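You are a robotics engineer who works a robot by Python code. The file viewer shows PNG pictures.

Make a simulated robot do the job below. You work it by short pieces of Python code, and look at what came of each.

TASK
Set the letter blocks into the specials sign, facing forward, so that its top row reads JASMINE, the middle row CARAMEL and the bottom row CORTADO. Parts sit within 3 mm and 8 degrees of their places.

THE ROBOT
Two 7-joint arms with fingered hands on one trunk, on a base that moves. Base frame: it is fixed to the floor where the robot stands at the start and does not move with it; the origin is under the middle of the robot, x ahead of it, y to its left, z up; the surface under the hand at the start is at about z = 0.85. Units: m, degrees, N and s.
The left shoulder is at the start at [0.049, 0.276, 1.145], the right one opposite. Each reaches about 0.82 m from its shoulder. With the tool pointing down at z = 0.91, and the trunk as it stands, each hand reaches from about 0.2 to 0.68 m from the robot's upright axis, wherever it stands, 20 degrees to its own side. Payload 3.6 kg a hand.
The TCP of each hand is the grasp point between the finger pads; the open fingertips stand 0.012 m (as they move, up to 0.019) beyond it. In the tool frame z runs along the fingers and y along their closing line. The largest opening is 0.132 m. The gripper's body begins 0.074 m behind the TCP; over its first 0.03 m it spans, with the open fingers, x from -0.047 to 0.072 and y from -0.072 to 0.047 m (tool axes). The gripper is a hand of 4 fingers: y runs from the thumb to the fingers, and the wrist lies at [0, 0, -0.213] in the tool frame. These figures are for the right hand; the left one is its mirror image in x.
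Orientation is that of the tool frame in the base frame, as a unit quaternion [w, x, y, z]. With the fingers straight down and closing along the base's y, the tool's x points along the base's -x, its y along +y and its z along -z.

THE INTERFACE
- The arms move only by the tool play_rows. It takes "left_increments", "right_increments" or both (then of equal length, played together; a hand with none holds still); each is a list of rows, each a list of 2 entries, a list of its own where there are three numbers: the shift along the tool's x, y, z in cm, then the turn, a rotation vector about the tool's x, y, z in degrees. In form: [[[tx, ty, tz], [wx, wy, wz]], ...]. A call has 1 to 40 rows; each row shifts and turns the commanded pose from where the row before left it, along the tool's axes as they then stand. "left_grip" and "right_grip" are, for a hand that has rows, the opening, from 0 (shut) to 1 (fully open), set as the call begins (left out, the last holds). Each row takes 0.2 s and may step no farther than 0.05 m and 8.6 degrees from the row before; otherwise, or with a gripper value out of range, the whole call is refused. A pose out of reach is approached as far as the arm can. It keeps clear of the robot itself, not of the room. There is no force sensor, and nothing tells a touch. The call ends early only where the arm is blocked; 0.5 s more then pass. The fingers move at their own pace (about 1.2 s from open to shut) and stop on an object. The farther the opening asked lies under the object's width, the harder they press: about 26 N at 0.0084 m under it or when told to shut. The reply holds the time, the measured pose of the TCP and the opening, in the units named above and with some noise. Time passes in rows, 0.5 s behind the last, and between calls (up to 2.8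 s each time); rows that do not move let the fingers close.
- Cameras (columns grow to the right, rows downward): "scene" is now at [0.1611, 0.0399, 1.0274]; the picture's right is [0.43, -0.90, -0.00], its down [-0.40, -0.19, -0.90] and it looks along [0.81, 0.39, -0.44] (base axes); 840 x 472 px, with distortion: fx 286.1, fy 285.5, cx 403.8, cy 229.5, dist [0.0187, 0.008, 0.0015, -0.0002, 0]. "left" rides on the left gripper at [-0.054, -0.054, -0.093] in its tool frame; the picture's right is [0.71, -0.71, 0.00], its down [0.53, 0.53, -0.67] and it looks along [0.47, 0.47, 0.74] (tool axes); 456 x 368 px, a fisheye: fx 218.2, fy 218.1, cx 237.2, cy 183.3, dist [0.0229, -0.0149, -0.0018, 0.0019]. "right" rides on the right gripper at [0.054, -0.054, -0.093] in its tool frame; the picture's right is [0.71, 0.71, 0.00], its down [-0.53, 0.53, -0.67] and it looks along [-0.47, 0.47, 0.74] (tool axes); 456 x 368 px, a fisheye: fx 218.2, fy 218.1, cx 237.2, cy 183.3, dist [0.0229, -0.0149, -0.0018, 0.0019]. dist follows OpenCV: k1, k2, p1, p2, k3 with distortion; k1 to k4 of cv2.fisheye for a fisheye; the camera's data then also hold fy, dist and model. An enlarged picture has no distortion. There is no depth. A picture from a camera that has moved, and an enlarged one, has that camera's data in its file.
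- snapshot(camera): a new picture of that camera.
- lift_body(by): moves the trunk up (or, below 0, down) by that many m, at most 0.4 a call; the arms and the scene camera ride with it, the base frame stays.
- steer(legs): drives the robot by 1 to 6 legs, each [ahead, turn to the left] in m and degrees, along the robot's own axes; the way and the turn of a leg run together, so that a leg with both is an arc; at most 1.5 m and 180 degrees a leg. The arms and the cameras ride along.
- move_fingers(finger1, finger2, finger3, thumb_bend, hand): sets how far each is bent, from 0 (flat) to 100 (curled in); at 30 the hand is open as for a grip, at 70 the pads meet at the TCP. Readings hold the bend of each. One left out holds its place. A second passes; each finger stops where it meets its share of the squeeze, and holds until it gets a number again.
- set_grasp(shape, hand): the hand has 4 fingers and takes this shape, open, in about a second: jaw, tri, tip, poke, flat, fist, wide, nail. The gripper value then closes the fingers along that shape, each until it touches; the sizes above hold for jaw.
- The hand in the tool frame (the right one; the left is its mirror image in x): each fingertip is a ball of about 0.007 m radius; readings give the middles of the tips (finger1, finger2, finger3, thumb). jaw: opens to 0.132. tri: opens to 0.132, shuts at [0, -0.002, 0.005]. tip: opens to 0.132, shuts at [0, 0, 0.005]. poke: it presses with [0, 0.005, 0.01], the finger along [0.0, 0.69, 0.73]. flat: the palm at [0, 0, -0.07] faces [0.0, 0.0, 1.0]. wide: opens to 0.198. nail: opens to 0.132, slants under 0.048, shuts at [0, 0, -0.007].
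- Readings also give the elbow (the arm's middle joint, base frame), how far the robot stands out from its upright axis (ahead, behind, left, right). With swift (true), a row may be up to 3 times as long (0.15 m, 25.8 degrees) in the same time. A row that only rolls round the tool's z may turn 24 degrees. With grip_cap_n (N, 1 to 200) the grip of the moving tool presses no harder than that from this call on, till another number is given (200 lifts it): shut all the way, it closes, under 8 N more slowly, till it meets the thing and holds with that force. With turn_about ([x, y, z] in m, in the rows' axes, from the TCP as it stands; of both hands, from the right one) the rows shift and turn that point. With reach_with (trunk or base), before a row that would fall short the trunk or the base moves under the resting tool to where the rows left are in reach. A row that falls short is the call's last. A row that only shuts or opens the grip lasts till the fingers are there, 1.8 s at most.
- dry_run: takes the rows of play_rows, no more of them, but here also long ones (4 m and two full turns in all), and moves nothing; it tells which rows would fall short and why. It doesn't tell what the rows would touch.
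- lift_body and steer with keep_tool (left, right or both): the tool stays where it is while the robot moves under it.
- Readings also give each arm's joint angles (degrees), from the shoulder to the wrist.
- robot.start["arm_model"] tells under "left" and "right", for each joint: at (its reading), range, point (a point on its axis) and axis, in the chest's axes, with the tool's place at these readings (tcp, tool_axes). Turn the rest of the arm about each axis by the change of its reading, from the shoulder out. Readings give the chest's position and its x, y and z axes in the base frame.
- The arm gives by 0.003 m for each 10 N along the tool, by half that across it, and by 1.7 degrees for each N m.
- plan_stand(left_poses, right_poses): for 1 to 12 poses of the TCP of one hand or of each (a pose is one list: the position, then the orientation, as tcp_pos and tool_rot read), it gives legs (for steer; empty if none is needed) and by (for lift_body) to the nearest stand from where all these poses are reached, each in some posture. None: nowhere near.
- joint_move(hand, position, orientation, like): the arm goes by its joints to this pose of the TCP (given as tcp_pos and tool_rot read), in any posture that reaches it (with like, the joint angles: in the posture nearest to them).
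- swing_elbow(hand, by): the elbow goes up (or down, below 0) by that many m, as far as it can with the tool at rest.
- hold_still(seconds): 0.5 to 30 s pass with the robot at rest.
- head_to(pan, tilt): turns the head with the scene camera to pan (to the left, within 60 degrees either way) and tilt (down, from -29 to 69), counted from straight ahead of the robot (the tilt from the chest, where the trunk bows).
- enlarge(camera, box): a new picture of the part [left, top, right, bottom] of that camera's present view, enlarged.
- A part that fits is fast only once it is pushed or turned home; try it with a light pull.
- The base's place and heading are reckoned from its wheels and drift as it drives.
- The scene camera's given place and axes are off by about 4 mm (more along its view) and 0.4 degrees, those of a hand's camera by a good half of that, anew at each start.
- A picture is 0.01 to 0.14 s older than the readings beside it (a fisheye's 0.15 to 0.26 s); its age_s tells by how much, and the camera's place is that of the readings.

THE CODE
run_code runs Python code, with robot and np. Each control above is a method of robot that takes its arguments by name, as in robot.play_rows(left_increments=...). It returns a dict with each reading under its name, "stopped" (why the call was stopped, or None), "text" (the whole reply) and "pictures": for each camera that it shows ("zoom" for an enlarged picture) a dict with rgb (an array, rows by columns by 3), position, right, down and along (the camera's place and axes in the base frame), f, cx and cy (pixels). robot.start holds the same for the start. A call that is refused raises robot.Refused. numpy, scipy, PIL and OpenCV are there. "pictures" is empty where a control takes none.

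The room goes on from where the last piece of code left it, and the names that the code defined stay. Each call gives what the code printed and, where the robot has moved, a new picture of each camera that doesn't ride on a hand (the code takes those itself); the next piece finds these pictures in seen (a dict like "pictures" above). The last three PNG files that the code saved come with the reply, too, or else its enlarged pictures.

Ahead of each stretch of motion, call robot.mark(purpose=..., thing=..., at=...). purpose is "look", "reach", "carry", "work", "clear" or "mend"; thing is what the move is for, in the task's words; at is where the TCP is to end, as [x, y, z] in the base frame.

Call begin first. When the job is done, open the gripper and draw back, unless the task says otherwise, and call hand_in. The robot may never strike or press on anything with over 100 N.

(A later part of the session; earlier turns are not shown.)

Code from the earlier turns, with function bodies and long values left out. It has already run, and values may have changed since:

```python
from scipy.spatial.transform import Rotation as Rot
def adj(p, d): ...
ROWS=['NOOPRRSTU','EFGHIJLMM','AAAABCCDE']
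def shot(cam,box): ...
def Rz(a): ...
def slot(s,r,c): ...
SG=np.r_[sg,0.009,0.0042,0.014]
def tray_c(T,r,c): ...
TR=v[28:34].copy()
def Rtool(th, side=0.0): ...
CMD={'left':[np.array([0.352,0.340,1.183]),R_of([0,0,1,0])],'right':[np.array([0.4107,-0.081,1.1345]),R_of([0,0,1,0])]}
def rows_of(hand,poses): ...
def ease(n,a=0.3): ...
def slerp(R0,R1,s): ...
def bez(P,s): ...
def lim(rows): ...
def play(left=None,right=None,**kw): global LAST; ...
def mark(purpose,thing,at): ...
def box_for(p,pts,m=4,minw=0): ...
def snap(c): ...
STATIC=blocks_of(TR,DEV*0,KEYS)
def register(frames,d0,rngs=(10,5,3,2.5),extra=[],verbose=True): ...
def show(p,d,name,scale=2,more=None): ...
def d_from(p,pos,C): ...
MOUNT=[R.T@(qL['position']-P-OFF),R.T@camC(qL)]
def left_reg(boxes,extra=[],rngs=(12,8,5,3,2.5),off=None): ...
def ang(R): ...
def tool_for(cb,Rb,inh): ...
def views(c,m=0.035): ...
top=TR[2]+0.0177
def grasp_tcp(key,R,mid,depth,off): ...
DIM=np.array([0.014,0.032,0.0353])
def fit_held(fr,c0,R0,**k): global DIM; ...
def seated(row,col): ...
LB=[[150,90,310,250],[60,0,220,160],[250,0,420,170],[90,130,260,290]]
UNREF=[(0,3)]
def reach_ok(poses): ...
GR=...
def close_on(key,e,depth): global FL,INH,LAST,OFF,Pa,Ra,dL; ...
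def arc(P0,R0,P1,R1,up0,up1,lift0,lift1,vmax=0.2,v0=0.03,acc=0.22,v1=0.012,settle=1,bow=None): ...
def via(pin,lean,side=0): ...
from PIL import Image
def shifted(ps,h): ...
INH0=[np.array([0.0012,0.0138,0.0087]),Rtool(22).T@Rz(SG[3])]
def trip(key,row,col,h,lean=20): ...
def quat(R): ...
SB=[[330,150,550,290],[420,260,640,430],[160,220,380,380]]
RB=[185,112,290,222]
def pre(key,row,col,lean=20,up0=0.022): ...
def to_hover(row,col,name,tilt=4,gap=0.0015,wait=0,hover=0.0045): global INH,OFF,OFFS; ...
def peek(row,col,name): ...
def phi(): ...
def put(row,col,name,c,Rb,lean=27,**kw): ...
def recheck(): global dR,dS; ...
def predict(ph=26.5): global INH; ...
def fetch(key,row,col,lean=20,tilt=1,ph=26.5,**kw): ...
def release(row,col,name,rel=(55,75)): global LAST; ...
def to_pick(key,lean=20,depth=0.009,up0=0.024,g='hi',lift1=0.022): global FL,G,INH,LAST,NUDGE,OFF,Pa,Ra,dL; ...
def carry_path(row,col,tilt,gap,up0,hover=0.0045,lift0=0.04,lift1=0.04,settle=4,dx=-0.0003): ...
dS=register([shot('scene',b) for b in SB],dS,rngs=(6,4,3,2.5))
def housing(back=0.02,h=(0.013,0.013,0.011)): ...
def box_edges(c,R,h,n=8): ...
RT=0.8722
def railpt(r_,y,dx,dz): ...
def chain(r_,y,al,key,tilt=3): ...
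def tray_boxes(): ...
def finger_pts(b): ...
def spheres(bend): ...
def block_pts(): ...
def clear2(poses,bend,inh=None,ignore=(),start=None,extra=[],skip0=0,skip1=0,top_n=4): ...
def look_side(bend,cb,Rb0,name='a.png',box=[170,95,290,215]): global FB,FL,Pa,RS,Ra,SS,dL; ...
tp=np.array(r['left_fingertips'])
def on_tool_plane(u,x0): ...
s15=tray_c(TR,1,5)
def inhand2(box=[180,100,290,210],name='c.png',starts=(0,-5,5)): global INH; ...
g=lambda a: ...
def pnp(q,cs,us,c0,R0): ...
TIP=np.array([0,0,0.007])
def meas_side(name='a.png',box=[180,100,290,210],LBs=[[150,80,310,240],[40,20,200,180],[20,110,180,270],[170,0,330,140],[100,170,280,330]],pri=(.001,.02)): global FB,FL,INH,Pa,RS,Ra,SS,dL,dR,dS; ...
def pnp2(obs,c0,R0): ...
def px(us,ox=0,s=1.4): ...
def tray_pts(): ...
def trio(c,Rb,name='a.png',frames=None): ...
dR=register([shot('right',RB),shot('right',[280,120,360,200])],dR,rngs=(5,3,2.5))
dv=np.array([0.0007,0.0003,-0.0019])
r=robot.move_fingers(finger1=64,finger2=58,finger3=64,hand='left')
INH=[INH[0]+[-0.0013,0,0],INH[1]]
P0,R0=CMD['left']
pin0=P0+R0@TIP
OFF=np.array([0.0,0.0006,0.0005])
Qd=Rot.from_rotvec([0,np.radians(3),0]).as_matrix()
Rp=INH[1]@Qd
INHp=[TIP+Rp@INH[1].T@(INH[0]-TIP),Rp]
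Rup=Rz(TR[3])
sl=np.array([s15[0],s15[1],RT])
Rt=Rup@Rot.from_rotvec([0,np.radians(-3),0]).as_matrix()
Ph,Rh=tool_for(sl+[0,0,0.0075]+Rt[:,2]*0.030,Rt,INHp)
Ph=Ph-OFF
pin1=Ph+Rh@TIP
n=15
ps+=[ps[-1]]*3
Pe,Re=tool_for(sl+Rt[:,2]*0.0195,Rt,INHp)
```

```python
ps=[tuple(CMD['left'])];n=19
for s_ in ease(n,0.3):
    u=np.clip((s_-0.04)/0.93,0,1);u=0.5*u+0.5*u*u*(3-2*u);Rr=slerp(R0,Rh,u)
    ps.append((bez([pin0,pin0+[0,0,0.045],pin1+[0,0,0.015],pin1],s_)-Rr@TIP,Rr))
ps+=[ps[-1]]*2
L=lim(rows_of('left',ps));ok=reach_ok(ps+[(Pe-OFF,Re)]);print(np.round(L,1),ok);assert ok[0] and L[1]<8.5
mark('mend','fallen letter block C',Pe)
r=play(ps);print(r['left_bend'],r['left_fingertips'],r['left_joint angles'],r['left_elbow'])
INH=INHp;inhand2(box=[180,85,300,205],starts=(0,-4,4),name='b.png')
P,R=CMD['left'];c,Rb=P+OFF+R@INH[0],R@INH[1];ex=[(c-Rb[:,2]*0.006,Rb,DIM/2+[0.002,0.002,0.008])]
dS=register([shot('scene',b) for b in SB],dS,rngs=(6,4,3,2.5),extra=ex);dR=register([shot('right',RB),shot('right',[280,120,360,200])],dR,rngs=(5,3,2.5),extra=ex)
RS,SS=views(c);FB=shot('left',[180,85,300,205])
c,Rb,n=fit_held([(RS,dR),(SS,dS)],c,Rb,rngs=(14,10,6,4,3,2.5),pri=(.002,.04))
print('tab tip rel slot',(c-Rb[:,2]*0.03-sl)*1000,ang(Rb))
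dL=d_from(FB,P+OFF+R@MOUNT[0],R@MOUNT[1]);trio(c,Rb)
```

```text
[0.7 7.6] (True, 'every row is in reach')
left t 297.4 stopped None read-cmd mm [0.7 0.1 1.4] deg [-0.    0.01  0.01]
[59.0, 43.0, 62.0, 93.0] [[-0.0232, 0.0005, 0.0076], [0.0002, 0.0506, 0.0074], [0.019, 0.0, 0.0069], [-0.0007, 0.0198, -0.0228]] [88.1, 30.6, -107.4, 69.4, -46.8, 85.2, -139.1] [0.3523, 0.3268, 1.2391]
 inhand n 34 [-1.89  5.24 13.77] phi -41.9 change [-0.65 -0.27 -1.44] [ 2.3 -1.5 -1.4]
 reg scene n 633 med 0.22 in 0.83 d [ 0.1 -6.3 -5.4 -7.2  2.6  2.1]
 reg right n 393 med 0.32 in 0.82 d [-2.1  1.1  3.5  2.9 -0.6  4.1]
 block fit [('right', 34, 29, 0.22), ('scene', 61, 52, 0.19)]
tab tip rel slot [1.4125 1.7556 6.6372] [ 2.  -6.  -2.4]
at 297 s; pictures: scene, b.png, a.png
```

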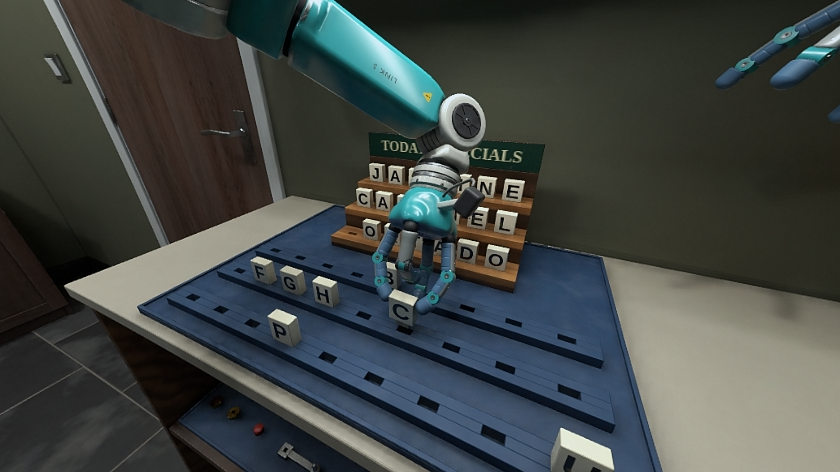

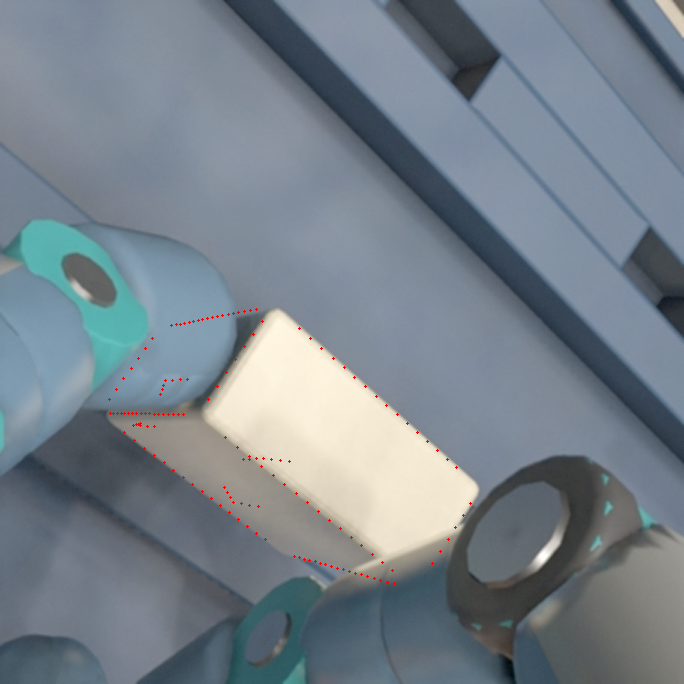

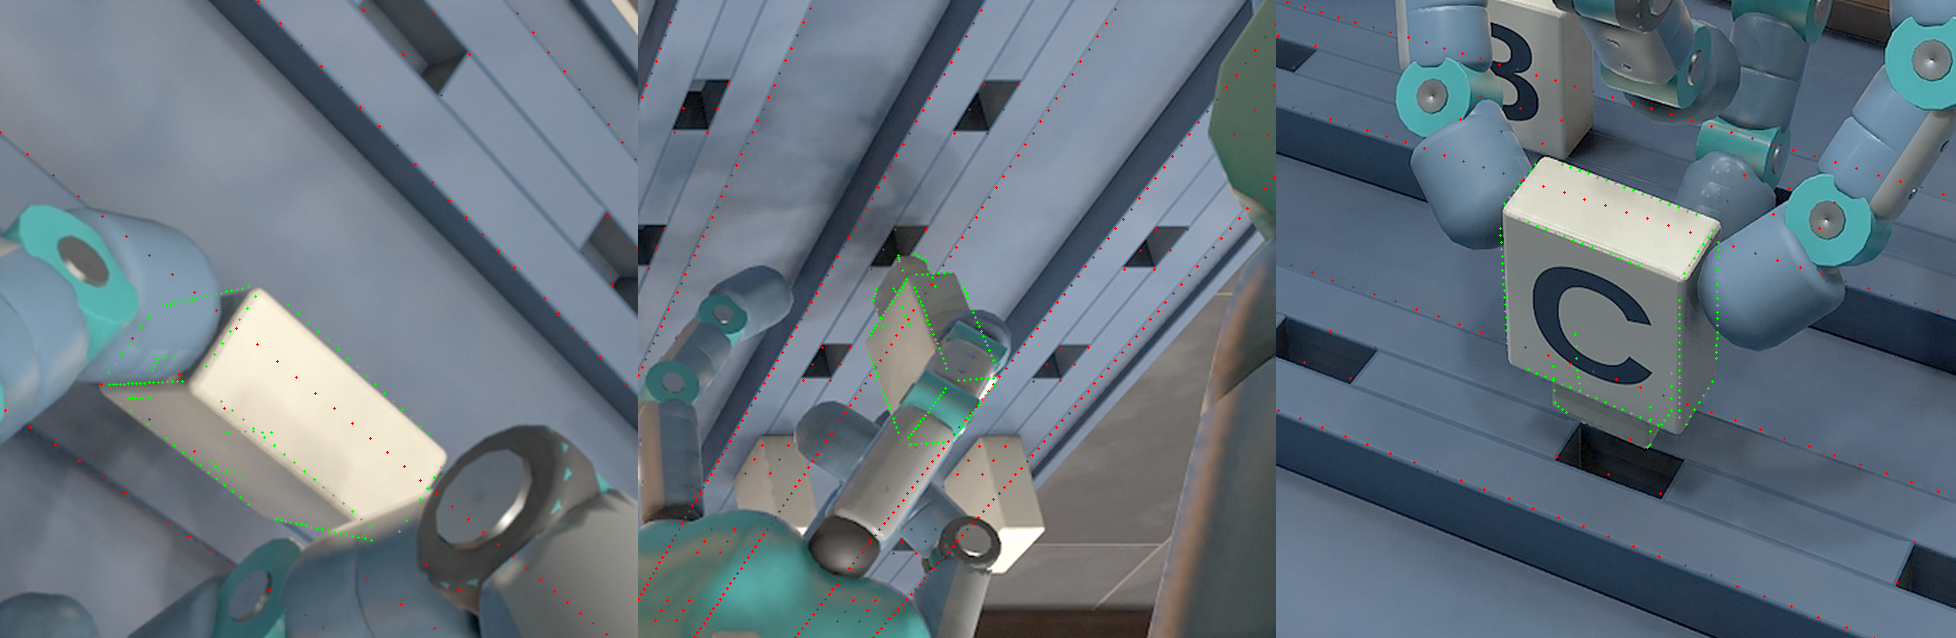

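```python
r=robot.move_fingers(finger1=64,finger2=57,finger3=64,hand='left');LAST=r;print(r['clock'],r['left_bend'],r['left_fingertips'],r['left_opening'])
RS,SS=views(c);FB=shot('left',[180,85,300,205])
c,Rb,n=fit_held([(RS,dR),(SS,dS)],c,Rb,rngs=(10,6,4,3,2.5),pri=(.002,.04))
print('tab tip rel slot',(c-Rb[:,2]*0.03-sl)*1000,ang(Rb));trio(c,Rb)
def ins_tray(c,Rb,tilt,gap):
    Rt=Rup@Rot.from_rotvec([0,np.radians(-tilt),0]).as_matrix();m=(0.009-gap)/2;ct=sl+[0,0,-m]+Rt[:,2]*(0.018+gap+m)
    dRr=Rt@Rb.T;P0,R0=CMD['left'];t0=c-Rb[:,2]*0.03;t1=ct-Rt[:,2]*0.03;out=[];dz=t1[2]-t0[2];h=max(t0[2]-sl[2],0.001)
    zs=np.array([0.2*h,0.5*h,0.85*h]+list(h+(-dz-h)*np.array([0.25,0.65,1.0])))
    for z,l in zip(zs,(0.6,1,1,1,1,1)):
        Q=slerp(np.eye(3),dRr,l);t=t0+(t1-t0)*[l,l,0]-[0,0,z];out.append((t+Q@(P0-t0),Q@R0))
    return out
ps=ins_tray(c,Rb,3,0.0014);print(reach_ok(ps),clear2(ps,(61,r['left_bend'][1],61,92)))
```

```text
298.4 [60.0, 49.0, 62.0, 94.0] [[-0.0232, 0.0005, 0.0076], [0.0003, 0.0408, 0.0069], [0.019, 0.0, 0.0069], [-0.0007, 0.019, -0.022]] 0.0265
 block fit [('right', 31, 25, 0.25), ('scene', 59, 51, 0.18)]
tab tip rel slot [1.5221 1.181  7.1899] [ 1.1 -6.1 -1.8]
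(True, 'every row is in reach') [(0.0032, ('f2', ('rail', 2)), 5), (0.0093, ('f2', 'floor'), 5), (0.0095, ('f2', ('rail', 1)), 5), (0.0183, ('f2', 'table'), 5)]
at 298 s; pictures: scene, a.png
```

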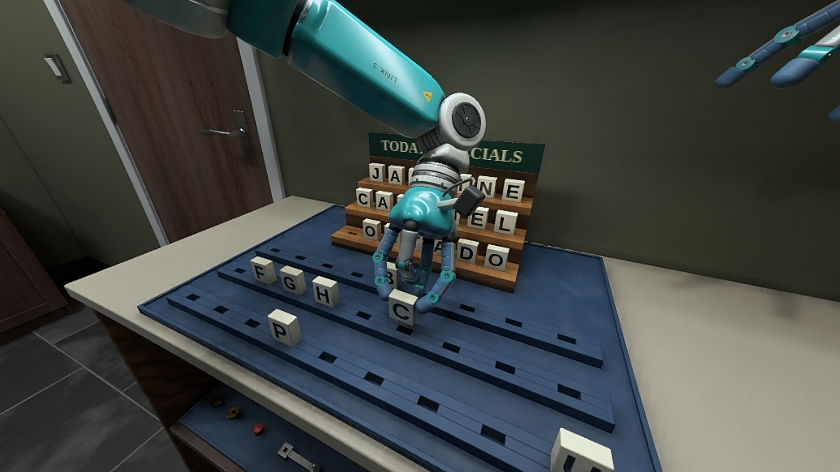

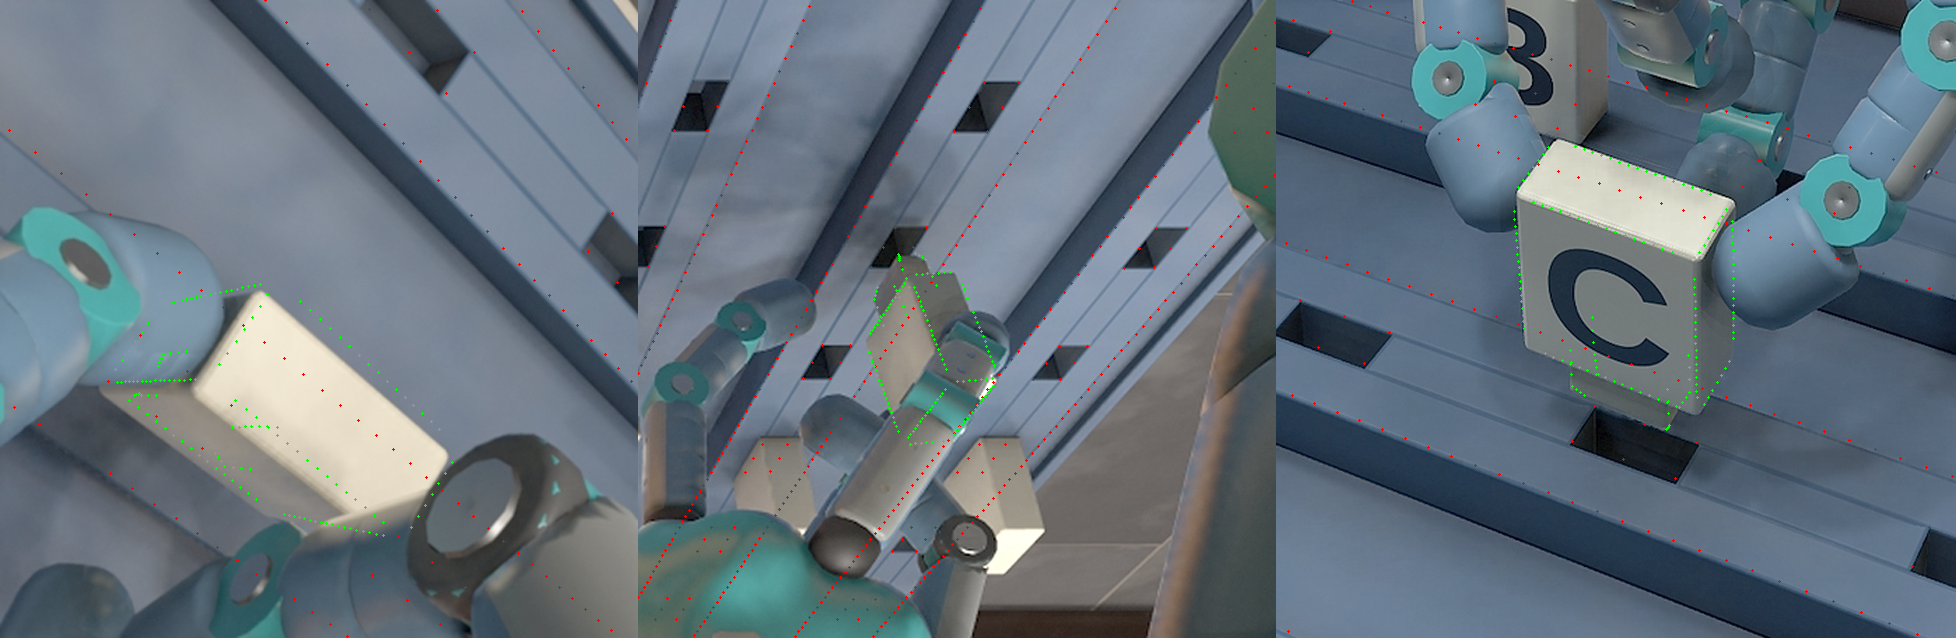

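```python
ps=ins_tray(c,Rb,4.5,0.0018);print(reach_ok(ps),clear2(ps,(61,49,61,92)))
r=play(ps);print(r['left_bend'],r['left_fingertips'])
cS=sl+[0,0,0.018];Rg=Rup@Rot.from_rotvec([0,np.radians(-4.5),0]).as_matrix()
RS,SS=views(cS);FB=shot('left',[180,85,300,205])
c,Rb,n=fit_held([(RS,dR),(SS,dS)],cS+[-0.0015,0,0.002],Rg,rngs=(14,10,6,4,3,2.5),pri=(.002,.04))
print('rel seat',(c-cS)*1000,ang(Rb));P,R=CMD['left'];dL=d_from(FB,P+OFF+R@MOUNT[0],R@MOUNT[1]);trio(c,Rb)
```

```text
(True, 'every row is in reach') [(0.0049, ('f2', ('rail', 2)), 5), (0.0096, ('f2', ('rail', 1)), 5), (0.0105, ('f2', 'floor'), 5), (0.0195, ('f2', 'table'), 5)]
left t 300.0 stopped None read-cmd mm [ 2.1 -0.9  0.1] deg [-0.23 -0.04  0.11]
[60.0, 50.0, 62.0, 90.0] [[-0.0232, 0.0005, 0.0076], [0.0, 0.039, 0.0069], [0.019, 0.0, 0.0069], [-0.0007, 0.019, -0.022]]
 block fit [('right', 29, 17, 0.29), ('scene', 66, 59, 0.21)]
rel seat [-2.1739 -0.951   1.843 ] [ 0.8 -4.7  0.8]
at 300 s; pictures: scene, a.png
```

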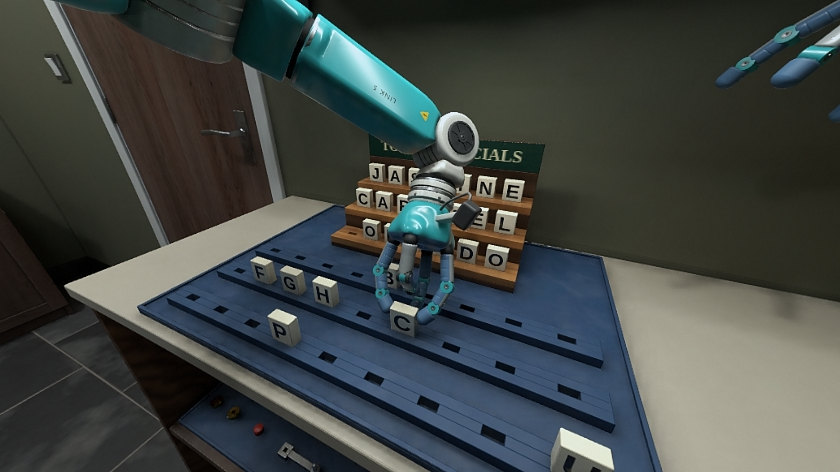

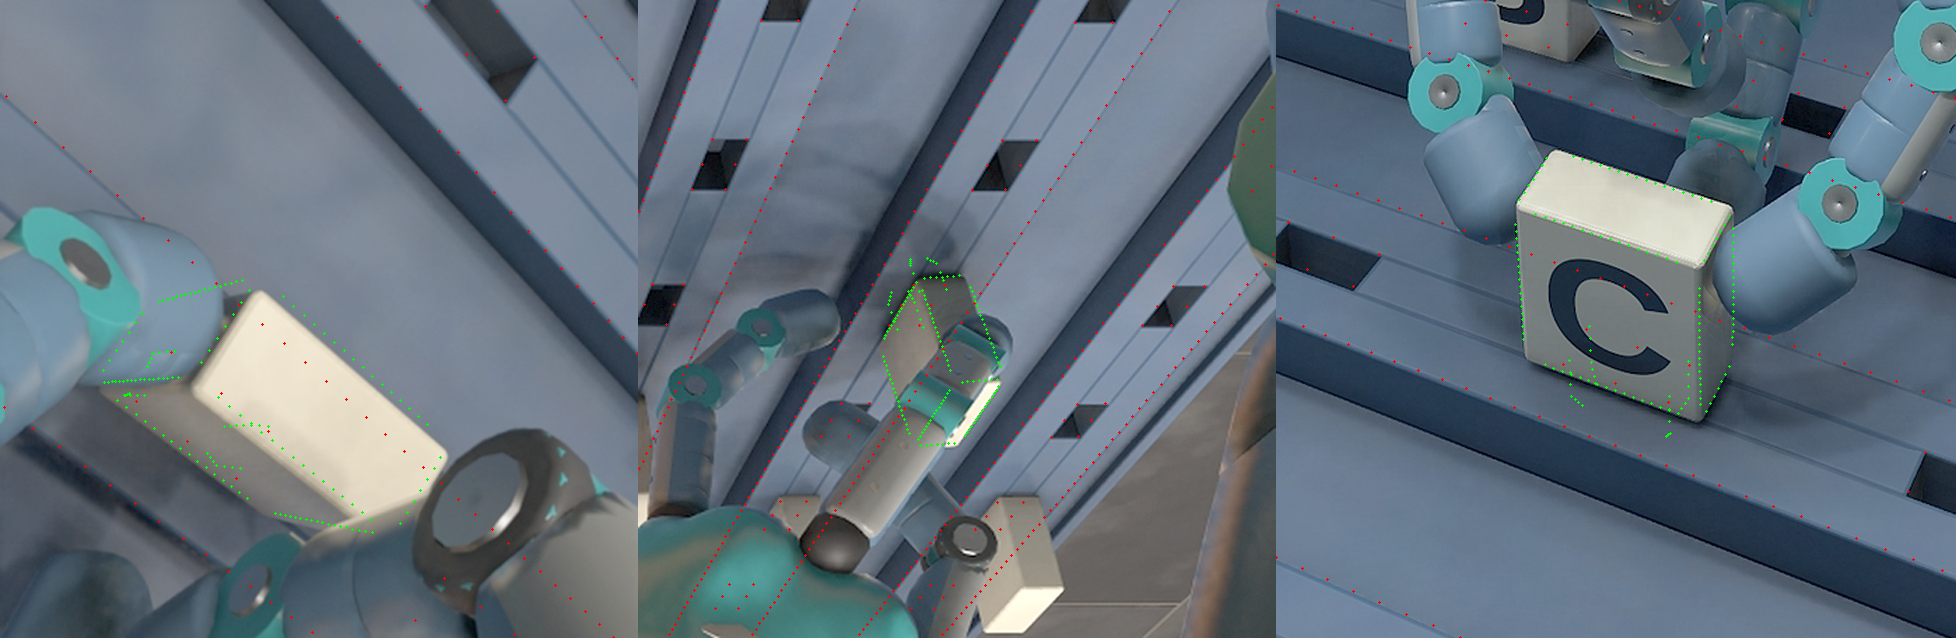

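```python
r=robot.move_fingers(finger1=5,finger3=5,hand='left');LAST=r;print(r['clock'],r['left_bend'],r['left_fingertips'],r['left_opening'])
RS,SS=views(cS);FB=shot('left',[180,85,300,205])
c,Rb,n=fit_held([(RS,dR),(SS,dS)],cS,Rup,rngs=(14,10,6,4,3,2.5),pri=(.002,.04))
print('rel seat',(c-cS)*1000,ang(Rb));trio(c,Rb)
STATIC[(1,5)]=(tray_c(TR,1,5),Rup);print(tray_c(TR,1,5),cS,top)
OFF=np.array([-0.0002,0.0013,0.0002]);G=GR['hi'];R20=Rtool(20);Pg=grasp_tcp((1,5),R20,G['mid'],0.009,OFF);Phv=Pg+[G['xd'],0,0.026]
P0,R0=CMD['left'];pin0=P0+R0@TIP;pin1=Phv+R20@TIP;ps=[]
for s_ in ease(12,0.3):
    Rr=slerp(R0,R20,s_);ps.append((bez([pin0,pin0+[0,0,0.03],pin1+[0,0,0.008],pin1],s_)-Rr@TIP,Rr))
print(np.round(lim(rows_of('left',ps)),1),reach_ok(ps+[(Pg,R20)]))
for b in (52,30,5): print(b,clear2(ps,(b,50,b,92),top_n=3))
```

```text
301.2 [51.0, 56.0, 53.0, 93.0] [[-0.0354, 0.0002, 0.0097], [-0.0002, 0.0301, 0.0049], [0.0333, -0.0012, 0.0082], [-0.0002, 0.0186, -0.0209]] 0.0365
 block fit [('right', 22, 20, 0.41), ('scene', 101, 98, 0.24)]
rel seat [-0.7361 -1.1126  0.3849] [ 0.9 -1.7  2.6]
[0.3976 0.151  0.8899] [0.3976 0.151  0.8902] 0.9075893185308649
[0.6 6.3] (True, 'every row is in reach')
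52 [(0.0064, ('f2', ('rail', 2)), 0), (0.009, ('f2', ('rail', 1)), 0), (0.0115, ('f1', (1, 5)), 0)]
30 [(0.0064, ('f2', ('rail', 2)), 0), (0.009, ('f2', ('rail', 1)), 0), (0.0123, ('f2', 'floor'), 0)]
5 [(0.0012, ('f3', (1, 3)), 0), (0.0064, ('f2', ('rail', 2)), 0), (0.009, ('f2', ('rail', 1)), 0)]
at 301 s; pictures: scene, a.png
```

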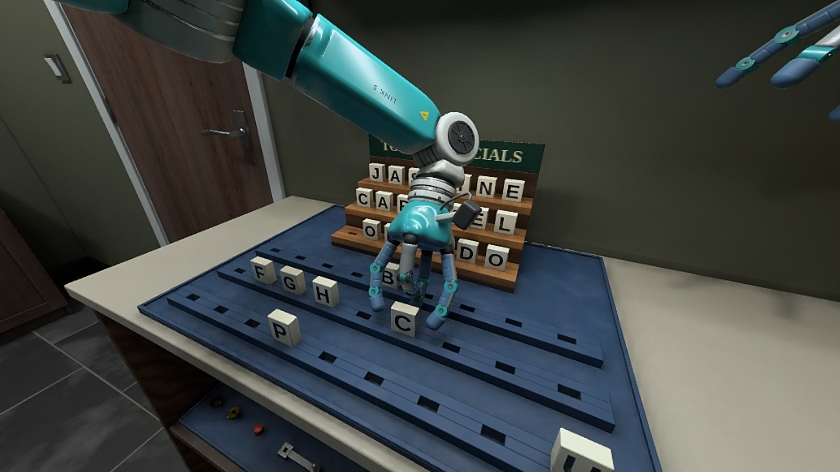

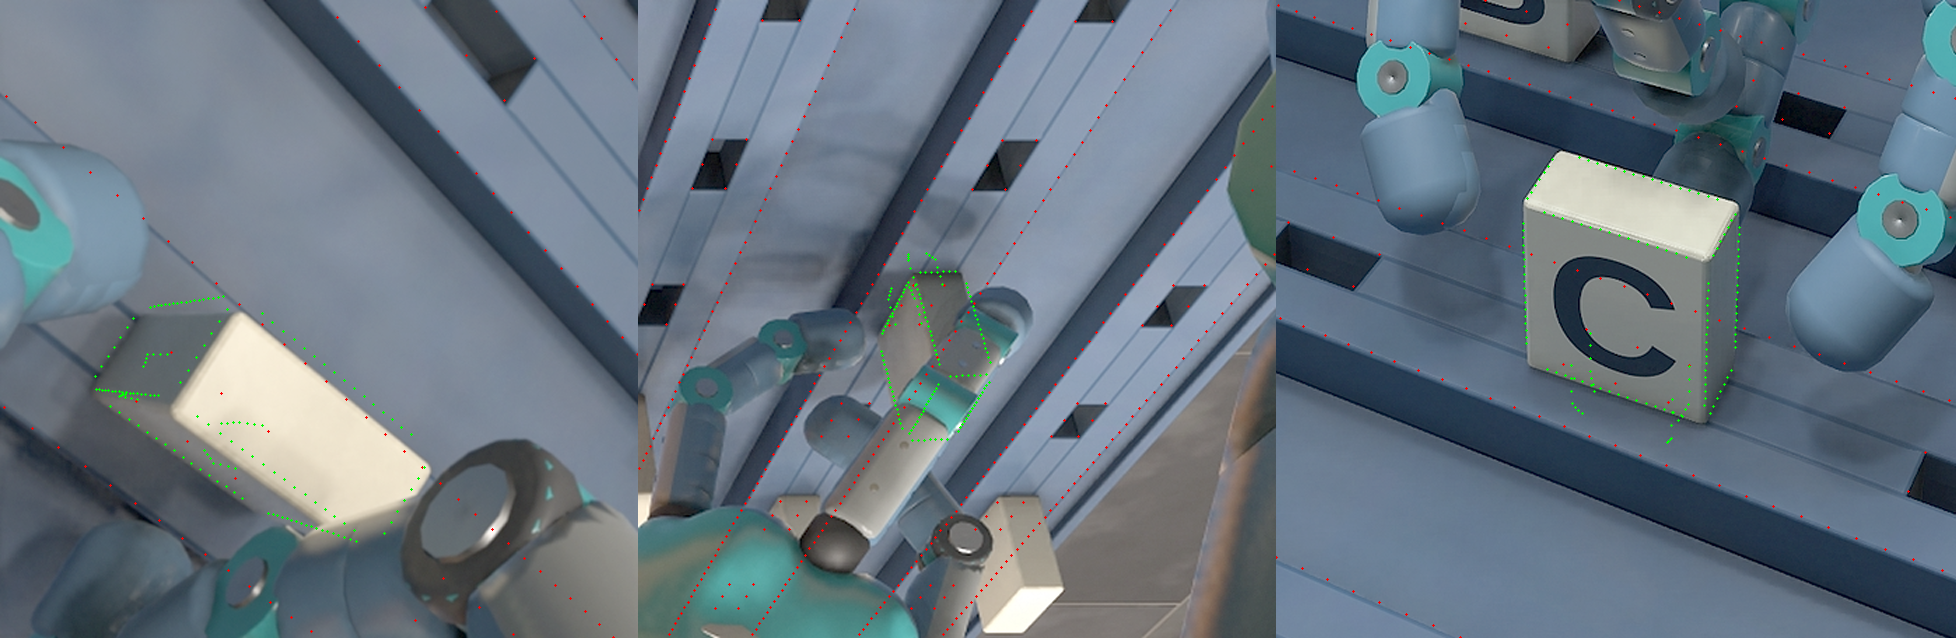

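```python
STATIC[(1,5)]=(tray_c(TR,1,5)+[-0.0002,-0.0006,0],Rz(np.radians(1.2))@Rup)
print(clear2(ps,(45,56,45,92),top_n=3))
mark('mend','fallen letter block C',Pg)
r=play(ps);print(r['left_bend'],r['left_fingertips'],r['left_joint angles'])
r=robot.move_fingers(finger1=5,finger2=55,finger3=5,thumb_bend=75,hand='left');LAST=r;print(r['clock'],r['left_bend'],r['left_fingertips'])
FL,dL,Pa,Ra=left_reg(LB)
cA=STATIC[(1,5)][0];e=Pa+Ra@G['mid']-[cA[0],cA[1],top];print(' mid',(e*1000).round(1));show(FL[0],dL,'a.png',1.5);
```

```text
[(0.0073, ('f2', ('rail', 1)), 0), (0.009, ('f2', (1, 5)), 0), (0.0142, ('f2', ('rail', 2)), 0)]
left t 304.1 stopped None read-cmd mm [ 1.6 -0.6  0.9] deg [-0.02 -0.04 -0.29]
[27.0, 56.0, 30.0, 93.0] [[-0.0755, 0.0002, 0.0044], [-0.0002, 0.0301, 0.0049], [0.0719, 0.0001, 0.0032], [-0.0001, 0.0187, -0.0257]] [105.6, 38.3, -123.7, 126.3, -125.8, 50.8, -57.1]
305.4 [11.0, 55.0, 16.0, 78.0] [[-0.0915, 0.0006, -0.0054], [0.0004, 0.0308, 0.0044], [0.0878, -0.0009, -0.0038], [-0.0002, 0.0048, -0.006]]
 reg left n 62 med 0.13 in 0.97 d [ 2.  -1.  -1.1 -3.4 -1.3 -4.9]
 actual-cmd mm [0.94 1.16 0.05] deg [ 0.17 -0.31 -0.34]
 mid [ 2.2  0.4 16.9]
at 305 s; pictures: scene, a.png
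```

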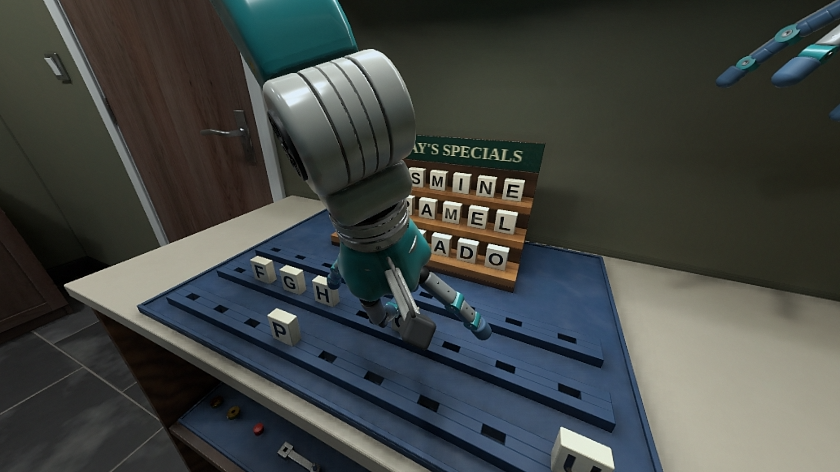

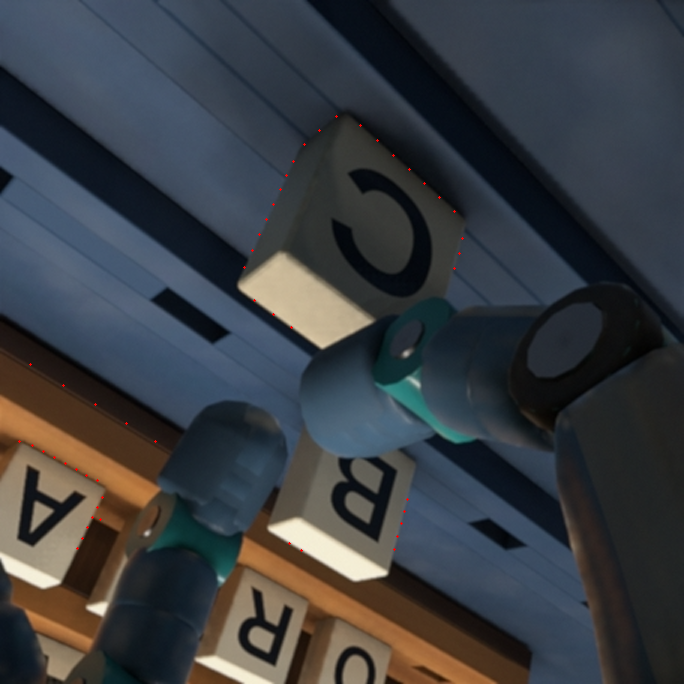

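```python
r=robot.hold_still(seconds=0.8);LAST=r;print(r['clock'],r['left_bend'],r['left_fingertips'])
tp=np.array(r['left_fingertips']);assert tp[3][1]<0.0015 and tp[3][2]>-0.002 and max(r['left_bend'][0],r['left_bend'][2])<11
assert pre((1,5),0,0,up0=0.0)
FL,dL,Pa,Ra=left_reg(LB)
e=Pa+Ra@G['mid']-[cA[0],cA[1],top];print(' mid',(e*1000).round(1))
close_on((1,5),e,0.009)
```

```text
306.2 [6.0, 55.0, 11.0, 75.0] [[-0.0961, 0.0002, -0.0105], [0.0004, 0.0308, 0.0044], [0.0912, 0.0002, -0.0069], [0.0002, 0.0013, -0.0005]]
Traceback (most recent call last):
  File "code160", line 2, in <module>
    tp=np.array(r['left_fingertips']);assert tp[3][1]<0.0015 and tp[3][2]>-0.002 and max(r['left_bend'][0],r['left_bend'][2])<11
                                             ^^^^^^^^^^^^^^^^^^^^^^^^^^^^^^^^^^^^^^^^^^^^^^^^^^^^^^^^^^^^^^^^^^^^^^^^^^^^^^^^^^^
AssertionError
at 306 s; pictures: scene
```

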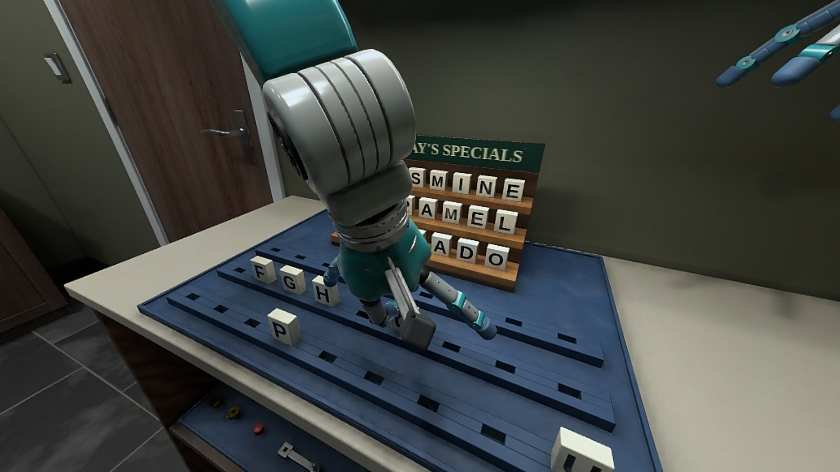

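```python
print(clear2([(Pg,R20)],(6,55,11,75),ignore=[(1,5)]))
P0,R0=CMD['left'];Rb_=Rz(SG[3])@Rot.from_rotvec([0,np.radians(-2),0]).as_matrix();Pf,Rf=tool_for(slot(SG,0,0)+Rb_[:,2]*0.02,Rb_,[INH0[0],Rtool(25).T@Rz(SG[3])])
print(reach_ok([(Pg,R20)]+arc(Pg,R20,Pf+[0,0,0.015],Rf,0.026,0.008,0.05,0.05,settle=0)+[(Pf,Rf)]))
FL,dL,Pa,Ra=left_reg(LB)
e=Pa+Ra@G['mid']-[cA[0],cA[1],top];print(' mid',(e*1000).round(1))
G=dict(GR['hi']);G['xd']=0.0006
close_on((1,5),e,0.009);G=GR['hi']
```

```text
[(0.0097, ('f3', (1, 3)), 0), (0.0129, ('th', ('rail', 1)), 0), (0.0199, ('f2', ('rail', 1)), 0)]
(True, 'every row is in reach')
 reg left n 66 med 0.22 in 0.82 d [ 0.2 -1.5 -2.3 -4.2  5.8 -7.8]
 actual-cmd mm [ 0.55 -0.24  0.56] deg [ 0.19 -0.2   0.09]
 mid [ 1.8 -0.9 17.4]
left t 307.5 stopped None read-cmd mm [ 1.  -0.7  2.2] deg [-0.02 -0.04 -0.29]
 grip [6.0, 56.0, 4.0, 80.0] [[-0.0009, 0.0293, 0.0053], [-0.0002, 0.0061, -0.0035]]
 inhand n 47 [-1.14 14.61 10.04] phi 20.3 ang [0.9 0.3 2.1] change [-1.16  0.02  0.91]
at 309 s; pictures: scene, c.png
```

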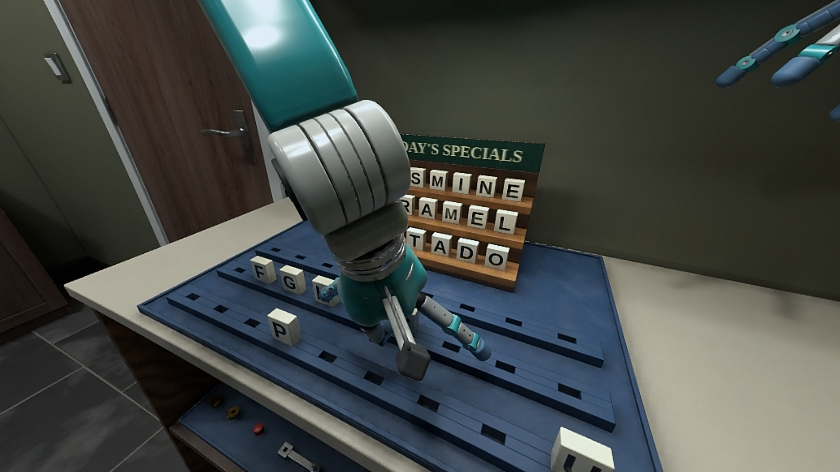

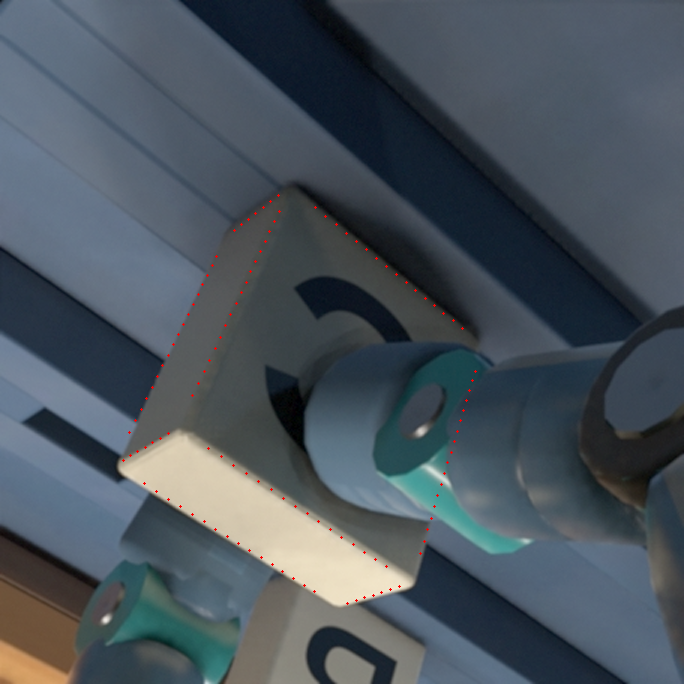

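```python
predict(24);OFFS0=np.array([0.0,0.0002,0.0003])
c,Rb,dis=to_hover(0,0,'letter block C',tilt=3,wait=1);print(dis,LAST['left_joint angles'],LAST['left_elbow'])
```

```text
carry rows 18 k 1 {'hand': (0.0176, ('sign', 1), 12), 'block': (0.0082, ('s', 0, 1), 10)} all (0.0105, ('sign', 1), 17)
left t 312.5 stopped None read-cmd mm [1.8 0.2 1.2] deg [-0.23  0.03 -0.08]
 inhand n 57 [-1.34 13.8   9.97] phi 22.4 ang [-0.5 -4.6 -1.6] change [-0.2  -0.35  0.38]
 bend [6.0, 56.0, 4.0, 79.0]
 reg left n 252 med 0.26 in 0.77 d [ 2.2 -0.6 -1.1  0.1  0.  -3.8]
 actual-cmd mm [ 1.43  1.71 -0.26] deg [-0.07 -0.09 -0.21]
 block fit [('left', 59, 45, 0.24), ('right', 47, 47, 0.19), ('scene', 43, 40, 0.24)]
 left only 53 [ 0.7  0.2 -0.4] [-0.6 -4.7 -1.9] | block [0.5719 0.3473 0.9162] ang [-0.4 -4.8 -1.7] in hand [-1.56 13.4   9.27] phi 22.3 change [-0.22 -0.4  -0.7 ]
 tab tip rel slot [ 0.65 -0.69  3.99] outside only [ 0.5  -0.61  4.  ] 86
8.323832844811031e-05 [93.6, 62.9, -123.4, 96.1, -111.0, 28.4, -113.3] [0.28, 0.473, 1.3044]
at 313 s; pictures: scene, a.png
```

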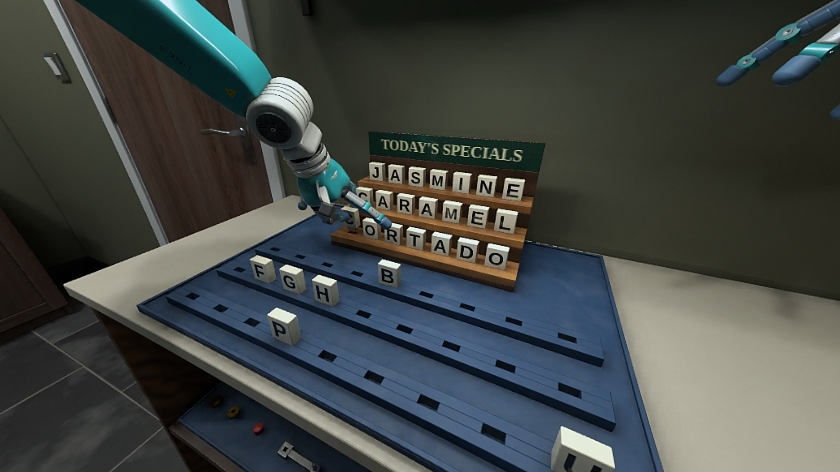

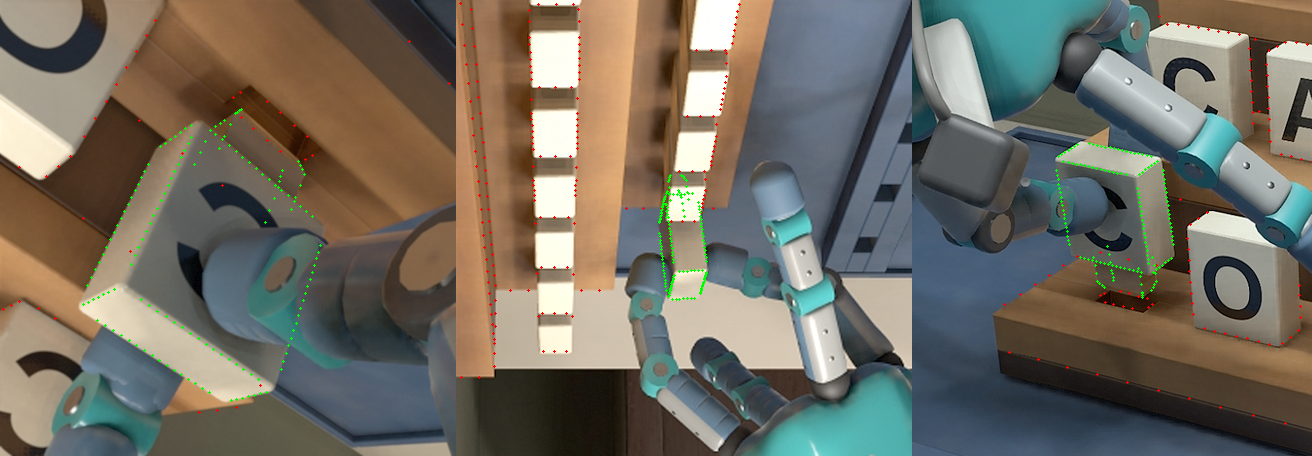

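```python
put(0,0,'C',c,Rb,lean=25.5)
```

```text
tilt 3.2
left t 313.9 stopped None read-cmd mm [2.  0.8 1.1] deg [ 0.16 -0.41 -0.16]
 in slot [-1.5 -0.1  1.6] [-0.3 -2.9 -0.1] 67
 open 314.8 [6.0, 55.0, 4.0, 74.0]
 placed (0, 0) off mm [-0.5  0.2 -0.3] ang [ 0.3 -1.3  0. ] n 83
at 315 s; pictures: scene, b.png
```

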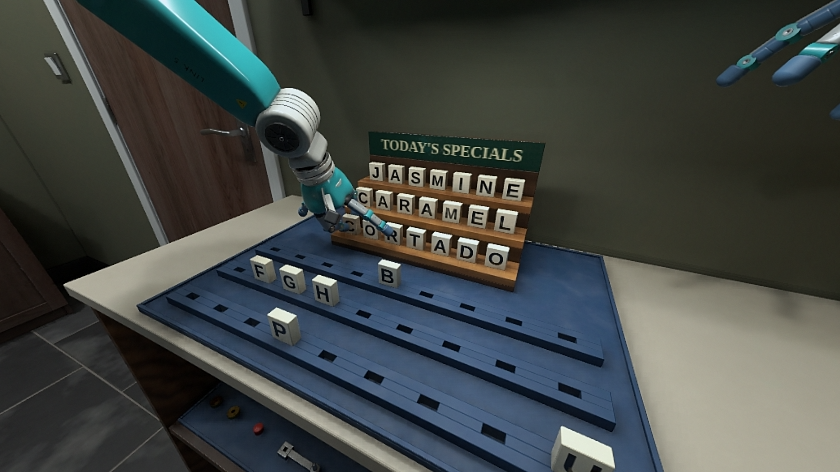

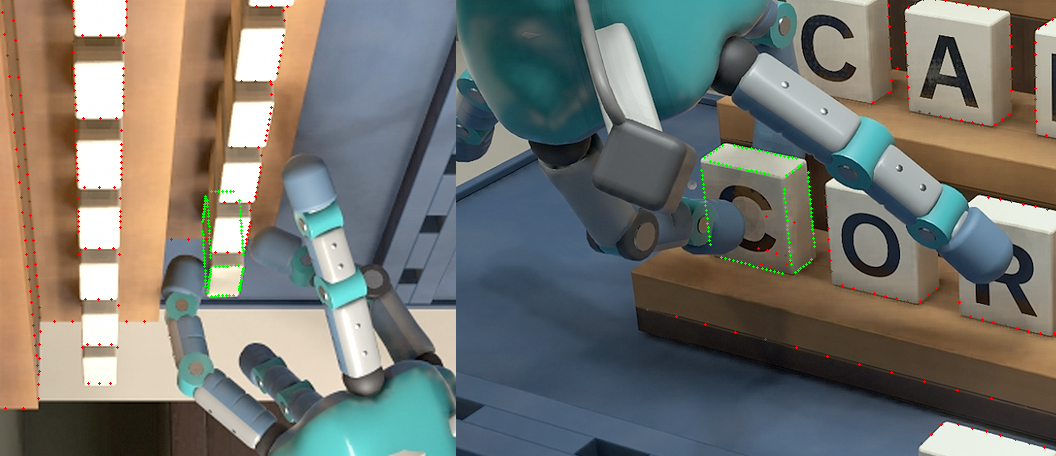

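```python
P0,R0=CMD['left']
a=[(P0+np.array(d),R0) for d in ([0.0004,0,0.007],[0.0004,0,0.02],[-0.004,0.002,0.036],[-0.018,0.008,0.053],[-0.035,0.016,0.067])]
Pend=P0+[-0.09,0.06,0.135];b=[(a[-1][0]+(Pend-a[-1][0])*s_,R0) for s_ in ease(5,0.4)]
print(clear2(a,(5,55,5,75),skip0=0.02),clear2(b,(30,30,30,30),start=a[-1]),reach_ok(a+b))
assert reach_ok(a+b)[0]
mark('clear','specials sign',Pend)
r=play(a);assert not r['stopped']
r=play(b,left_grip=1.0,grip_cap_n=200);print(r['left_bend'],r['left_opening'],r['left_shape'])
```

```text
[(0.0038, ('th', ('s', 0, 0)), 1), (0.0096, ('f2', ('s', 0, 0)), 1), (0.0097, ('f2', ('sign', 1)), 1), (0.0154, ('f1', ('s', 0, 2)), 1)] [] (True, 'every row is in reach')
left t 316.3 stopped None read-cmd mm [2.8 0.1 1. ] deg [-0.01  0.09 -0.12]
left t 317.6 stopped None read-cmd mm [ 1.8 -0.1  0.4] deg [-0.03  0.07 -0.04]
[30.0, 30.0, 30.0, 31.0] 0.1309 jaw
at 318 s; pictures: scene
```

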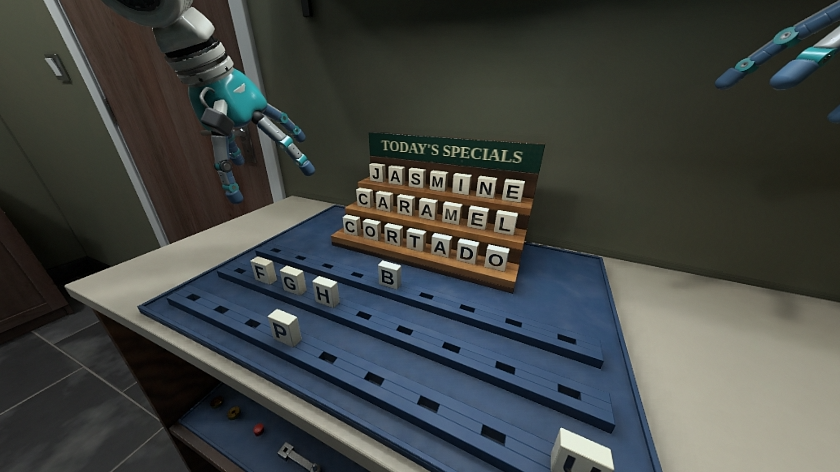

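```python
UNREF.clear()
dS=register([shot('scene',b) for b in SB],dS,rngs=(6,4,3,2.5));dR=register([shot('right',RB)],dR,rngs=(5,3,2.5))
W={2:'JASMINE',1:'CARAMEL',0:'CORTADO'};worst=[0,0]
for row in (2,1,0):
    for col in range(7):
        old=STATIC.pop(('s',row,col));c0,R0=seated(row,col);a,b=views(c0)
        c,Rb,n=fit_held([(a,dR),(b,dS)],c0,R0,rngs=(10,6,4,3,2.5),verbose=False,pri=(.002,.06));STATIC[('s',row,col)]=old
        an=np.degrees(np.linalg.norm(Rot.from_matrix(Rb@R0.T).as_rotvec()));worst=[max(worst[0],np.linalg.norm(c-c0)),max(worst[1],an)]
        print(row,col,W[row][col],((c-c0)*1000).round(1),ang(Rb),n)
print('worst',worst)
for k in [k for k in STATIC if k[0]!='s']:
    c0,R0=STATIC.pop(k);PSc=snap('scene');b=shot('scene',box_for(adj(PSc,dS),c0+np.array([[-.02,-.025,-.025],[.02,.025,.025],[-.02,.025,0],[.02,-.025,0]]),2,78))
    c,Rb,n=fit_held([(b,dS)],c0,R0,rngs=(10,6,4,3,2.5),verbose=False,pri=(.001,.03));STATIC[k]=(c0,R0)
    print('spare',ROWS[k[0]][k[1]],((c-c0)*1000).round(1),ang(Rb),n)
p=shot('scene',[320,125,560,295]);Image.fromarray(g(p['rgb'])).resize((p['rgb'].shape[1]*2,p['rgb'].shape[0]*2),Image.BICUBIC).save('a.png')
p=shot('right',[185,112,290,222]);Image.fromarray(p['rgb']).resize((912,912),Image.BICUBIC).save('b.png')
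p=snap('left');Image.fromarray(g(p['rgb'])).rotate(180).resize((912,736),Image.BICUBIC).save('c.png')
```

```text
reg scene n 1183 med 0.23 in 0.85 d [ 0.1 -6.4 -5.4 -7.5  2.6  1.7]
 reg right n 379 med 0.35 in 0.84 d [-1.5  0.6  3.9  3.9 -0.9  2.9]
2 0 J [-0.3 -0.8  0.2] [ 0.3 -1.3 -0. ] 92
2 1 A [-0.3 -0.7 -0.1] [ 0.4 -0.7 -0.6] 129
2 2 S [-0.4 -0.7 -0.1] [ 0.6 -0.8  0.3] 134
2 3 M [-0.3 -0.3  0. ] [ 0.5 -0.7 -0.3] 134
2 4 I [-0.1 -0.3 -0.7] [ 0.2 -0.7 -0.6] 143
2 5 N [-0.1  0.2 -0. ] [ 0.6 -0.8  0.2] 142
2 6 E [-0.2  0.2  0.2] [ 0.3 -0.7  0.1] 169
1 0 C [ 0.7  0.8 -0.7] [ 1.5 -2.5 -0.1] 126
1 1 A [ 0.6  0.7 -0.6] [ 1.6 -3.2  0.1] 129
1 2 R [ 1.1 -0.3 -0.6] [ 1.4 -3.3 -0.3] 126
1 3 A [ 1.1  0.1 -0.7] [ 1.1 -3.6  0.3] 131
1 4 M [ 1.1 -0.2 -0.7] [ 0.9 -3.8  0.3] 127
1 5 E [ 0.3 -0.7 -0.5] [ 0.2 -1.7  0.3] 133
1 6 L [ 0.2 -0.5 -0.5] [ 0.2 -1.4 -0.1] 134
0 0 C [-0.2 -0.2 -0.4] [ 0.7 -0.1 -0.3] 147
0 1 O [ 0.1 -0.1 -0.5] [ 0.9 -0.  -0.3] 142
0 2 R [-0.1 -0.6 -0.4] [ 0.9 -0.1  0.1] 148
0 3 T [-0.4  0.3 -0.4] [ 0.8  0.  -0.1] 144
0 4 A [ 0.3 -0.5 -0.2] [ 0.5 -0.   0.2] 151
0 5 D [-0.6  0.2 -0.1] [0.4 0.  0.5] 141
0 6 O [-0.4 -0.3 -0.3] [0.1 0.1 0.3] 152
worst [np.float64(0.0013177618779624787), np.float64(3.927122250049695)]
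spare P [ 1.   1.1 -1.4] [0.6 0.  0.4] 96
spare U [ 0.9 -0.6 -1.2] [0.1 0.5 0.2] 71
spare F [ 1.7  2.4 -2. ] [ 0.3 -0.1  0.4] 90
spare G [ 1.4  1.6 -1.6] [ 1.5 -1.   0.3] 93
spare H [ 0.9  0.7 -1.2] [ 1.3 -1.1  0.2] 93
spare B [ 0.8  0.3 -1. ] [ 1.2 -1.9  1.1] 104
at 318 s; pictures: a.png, b.png, c.png
```

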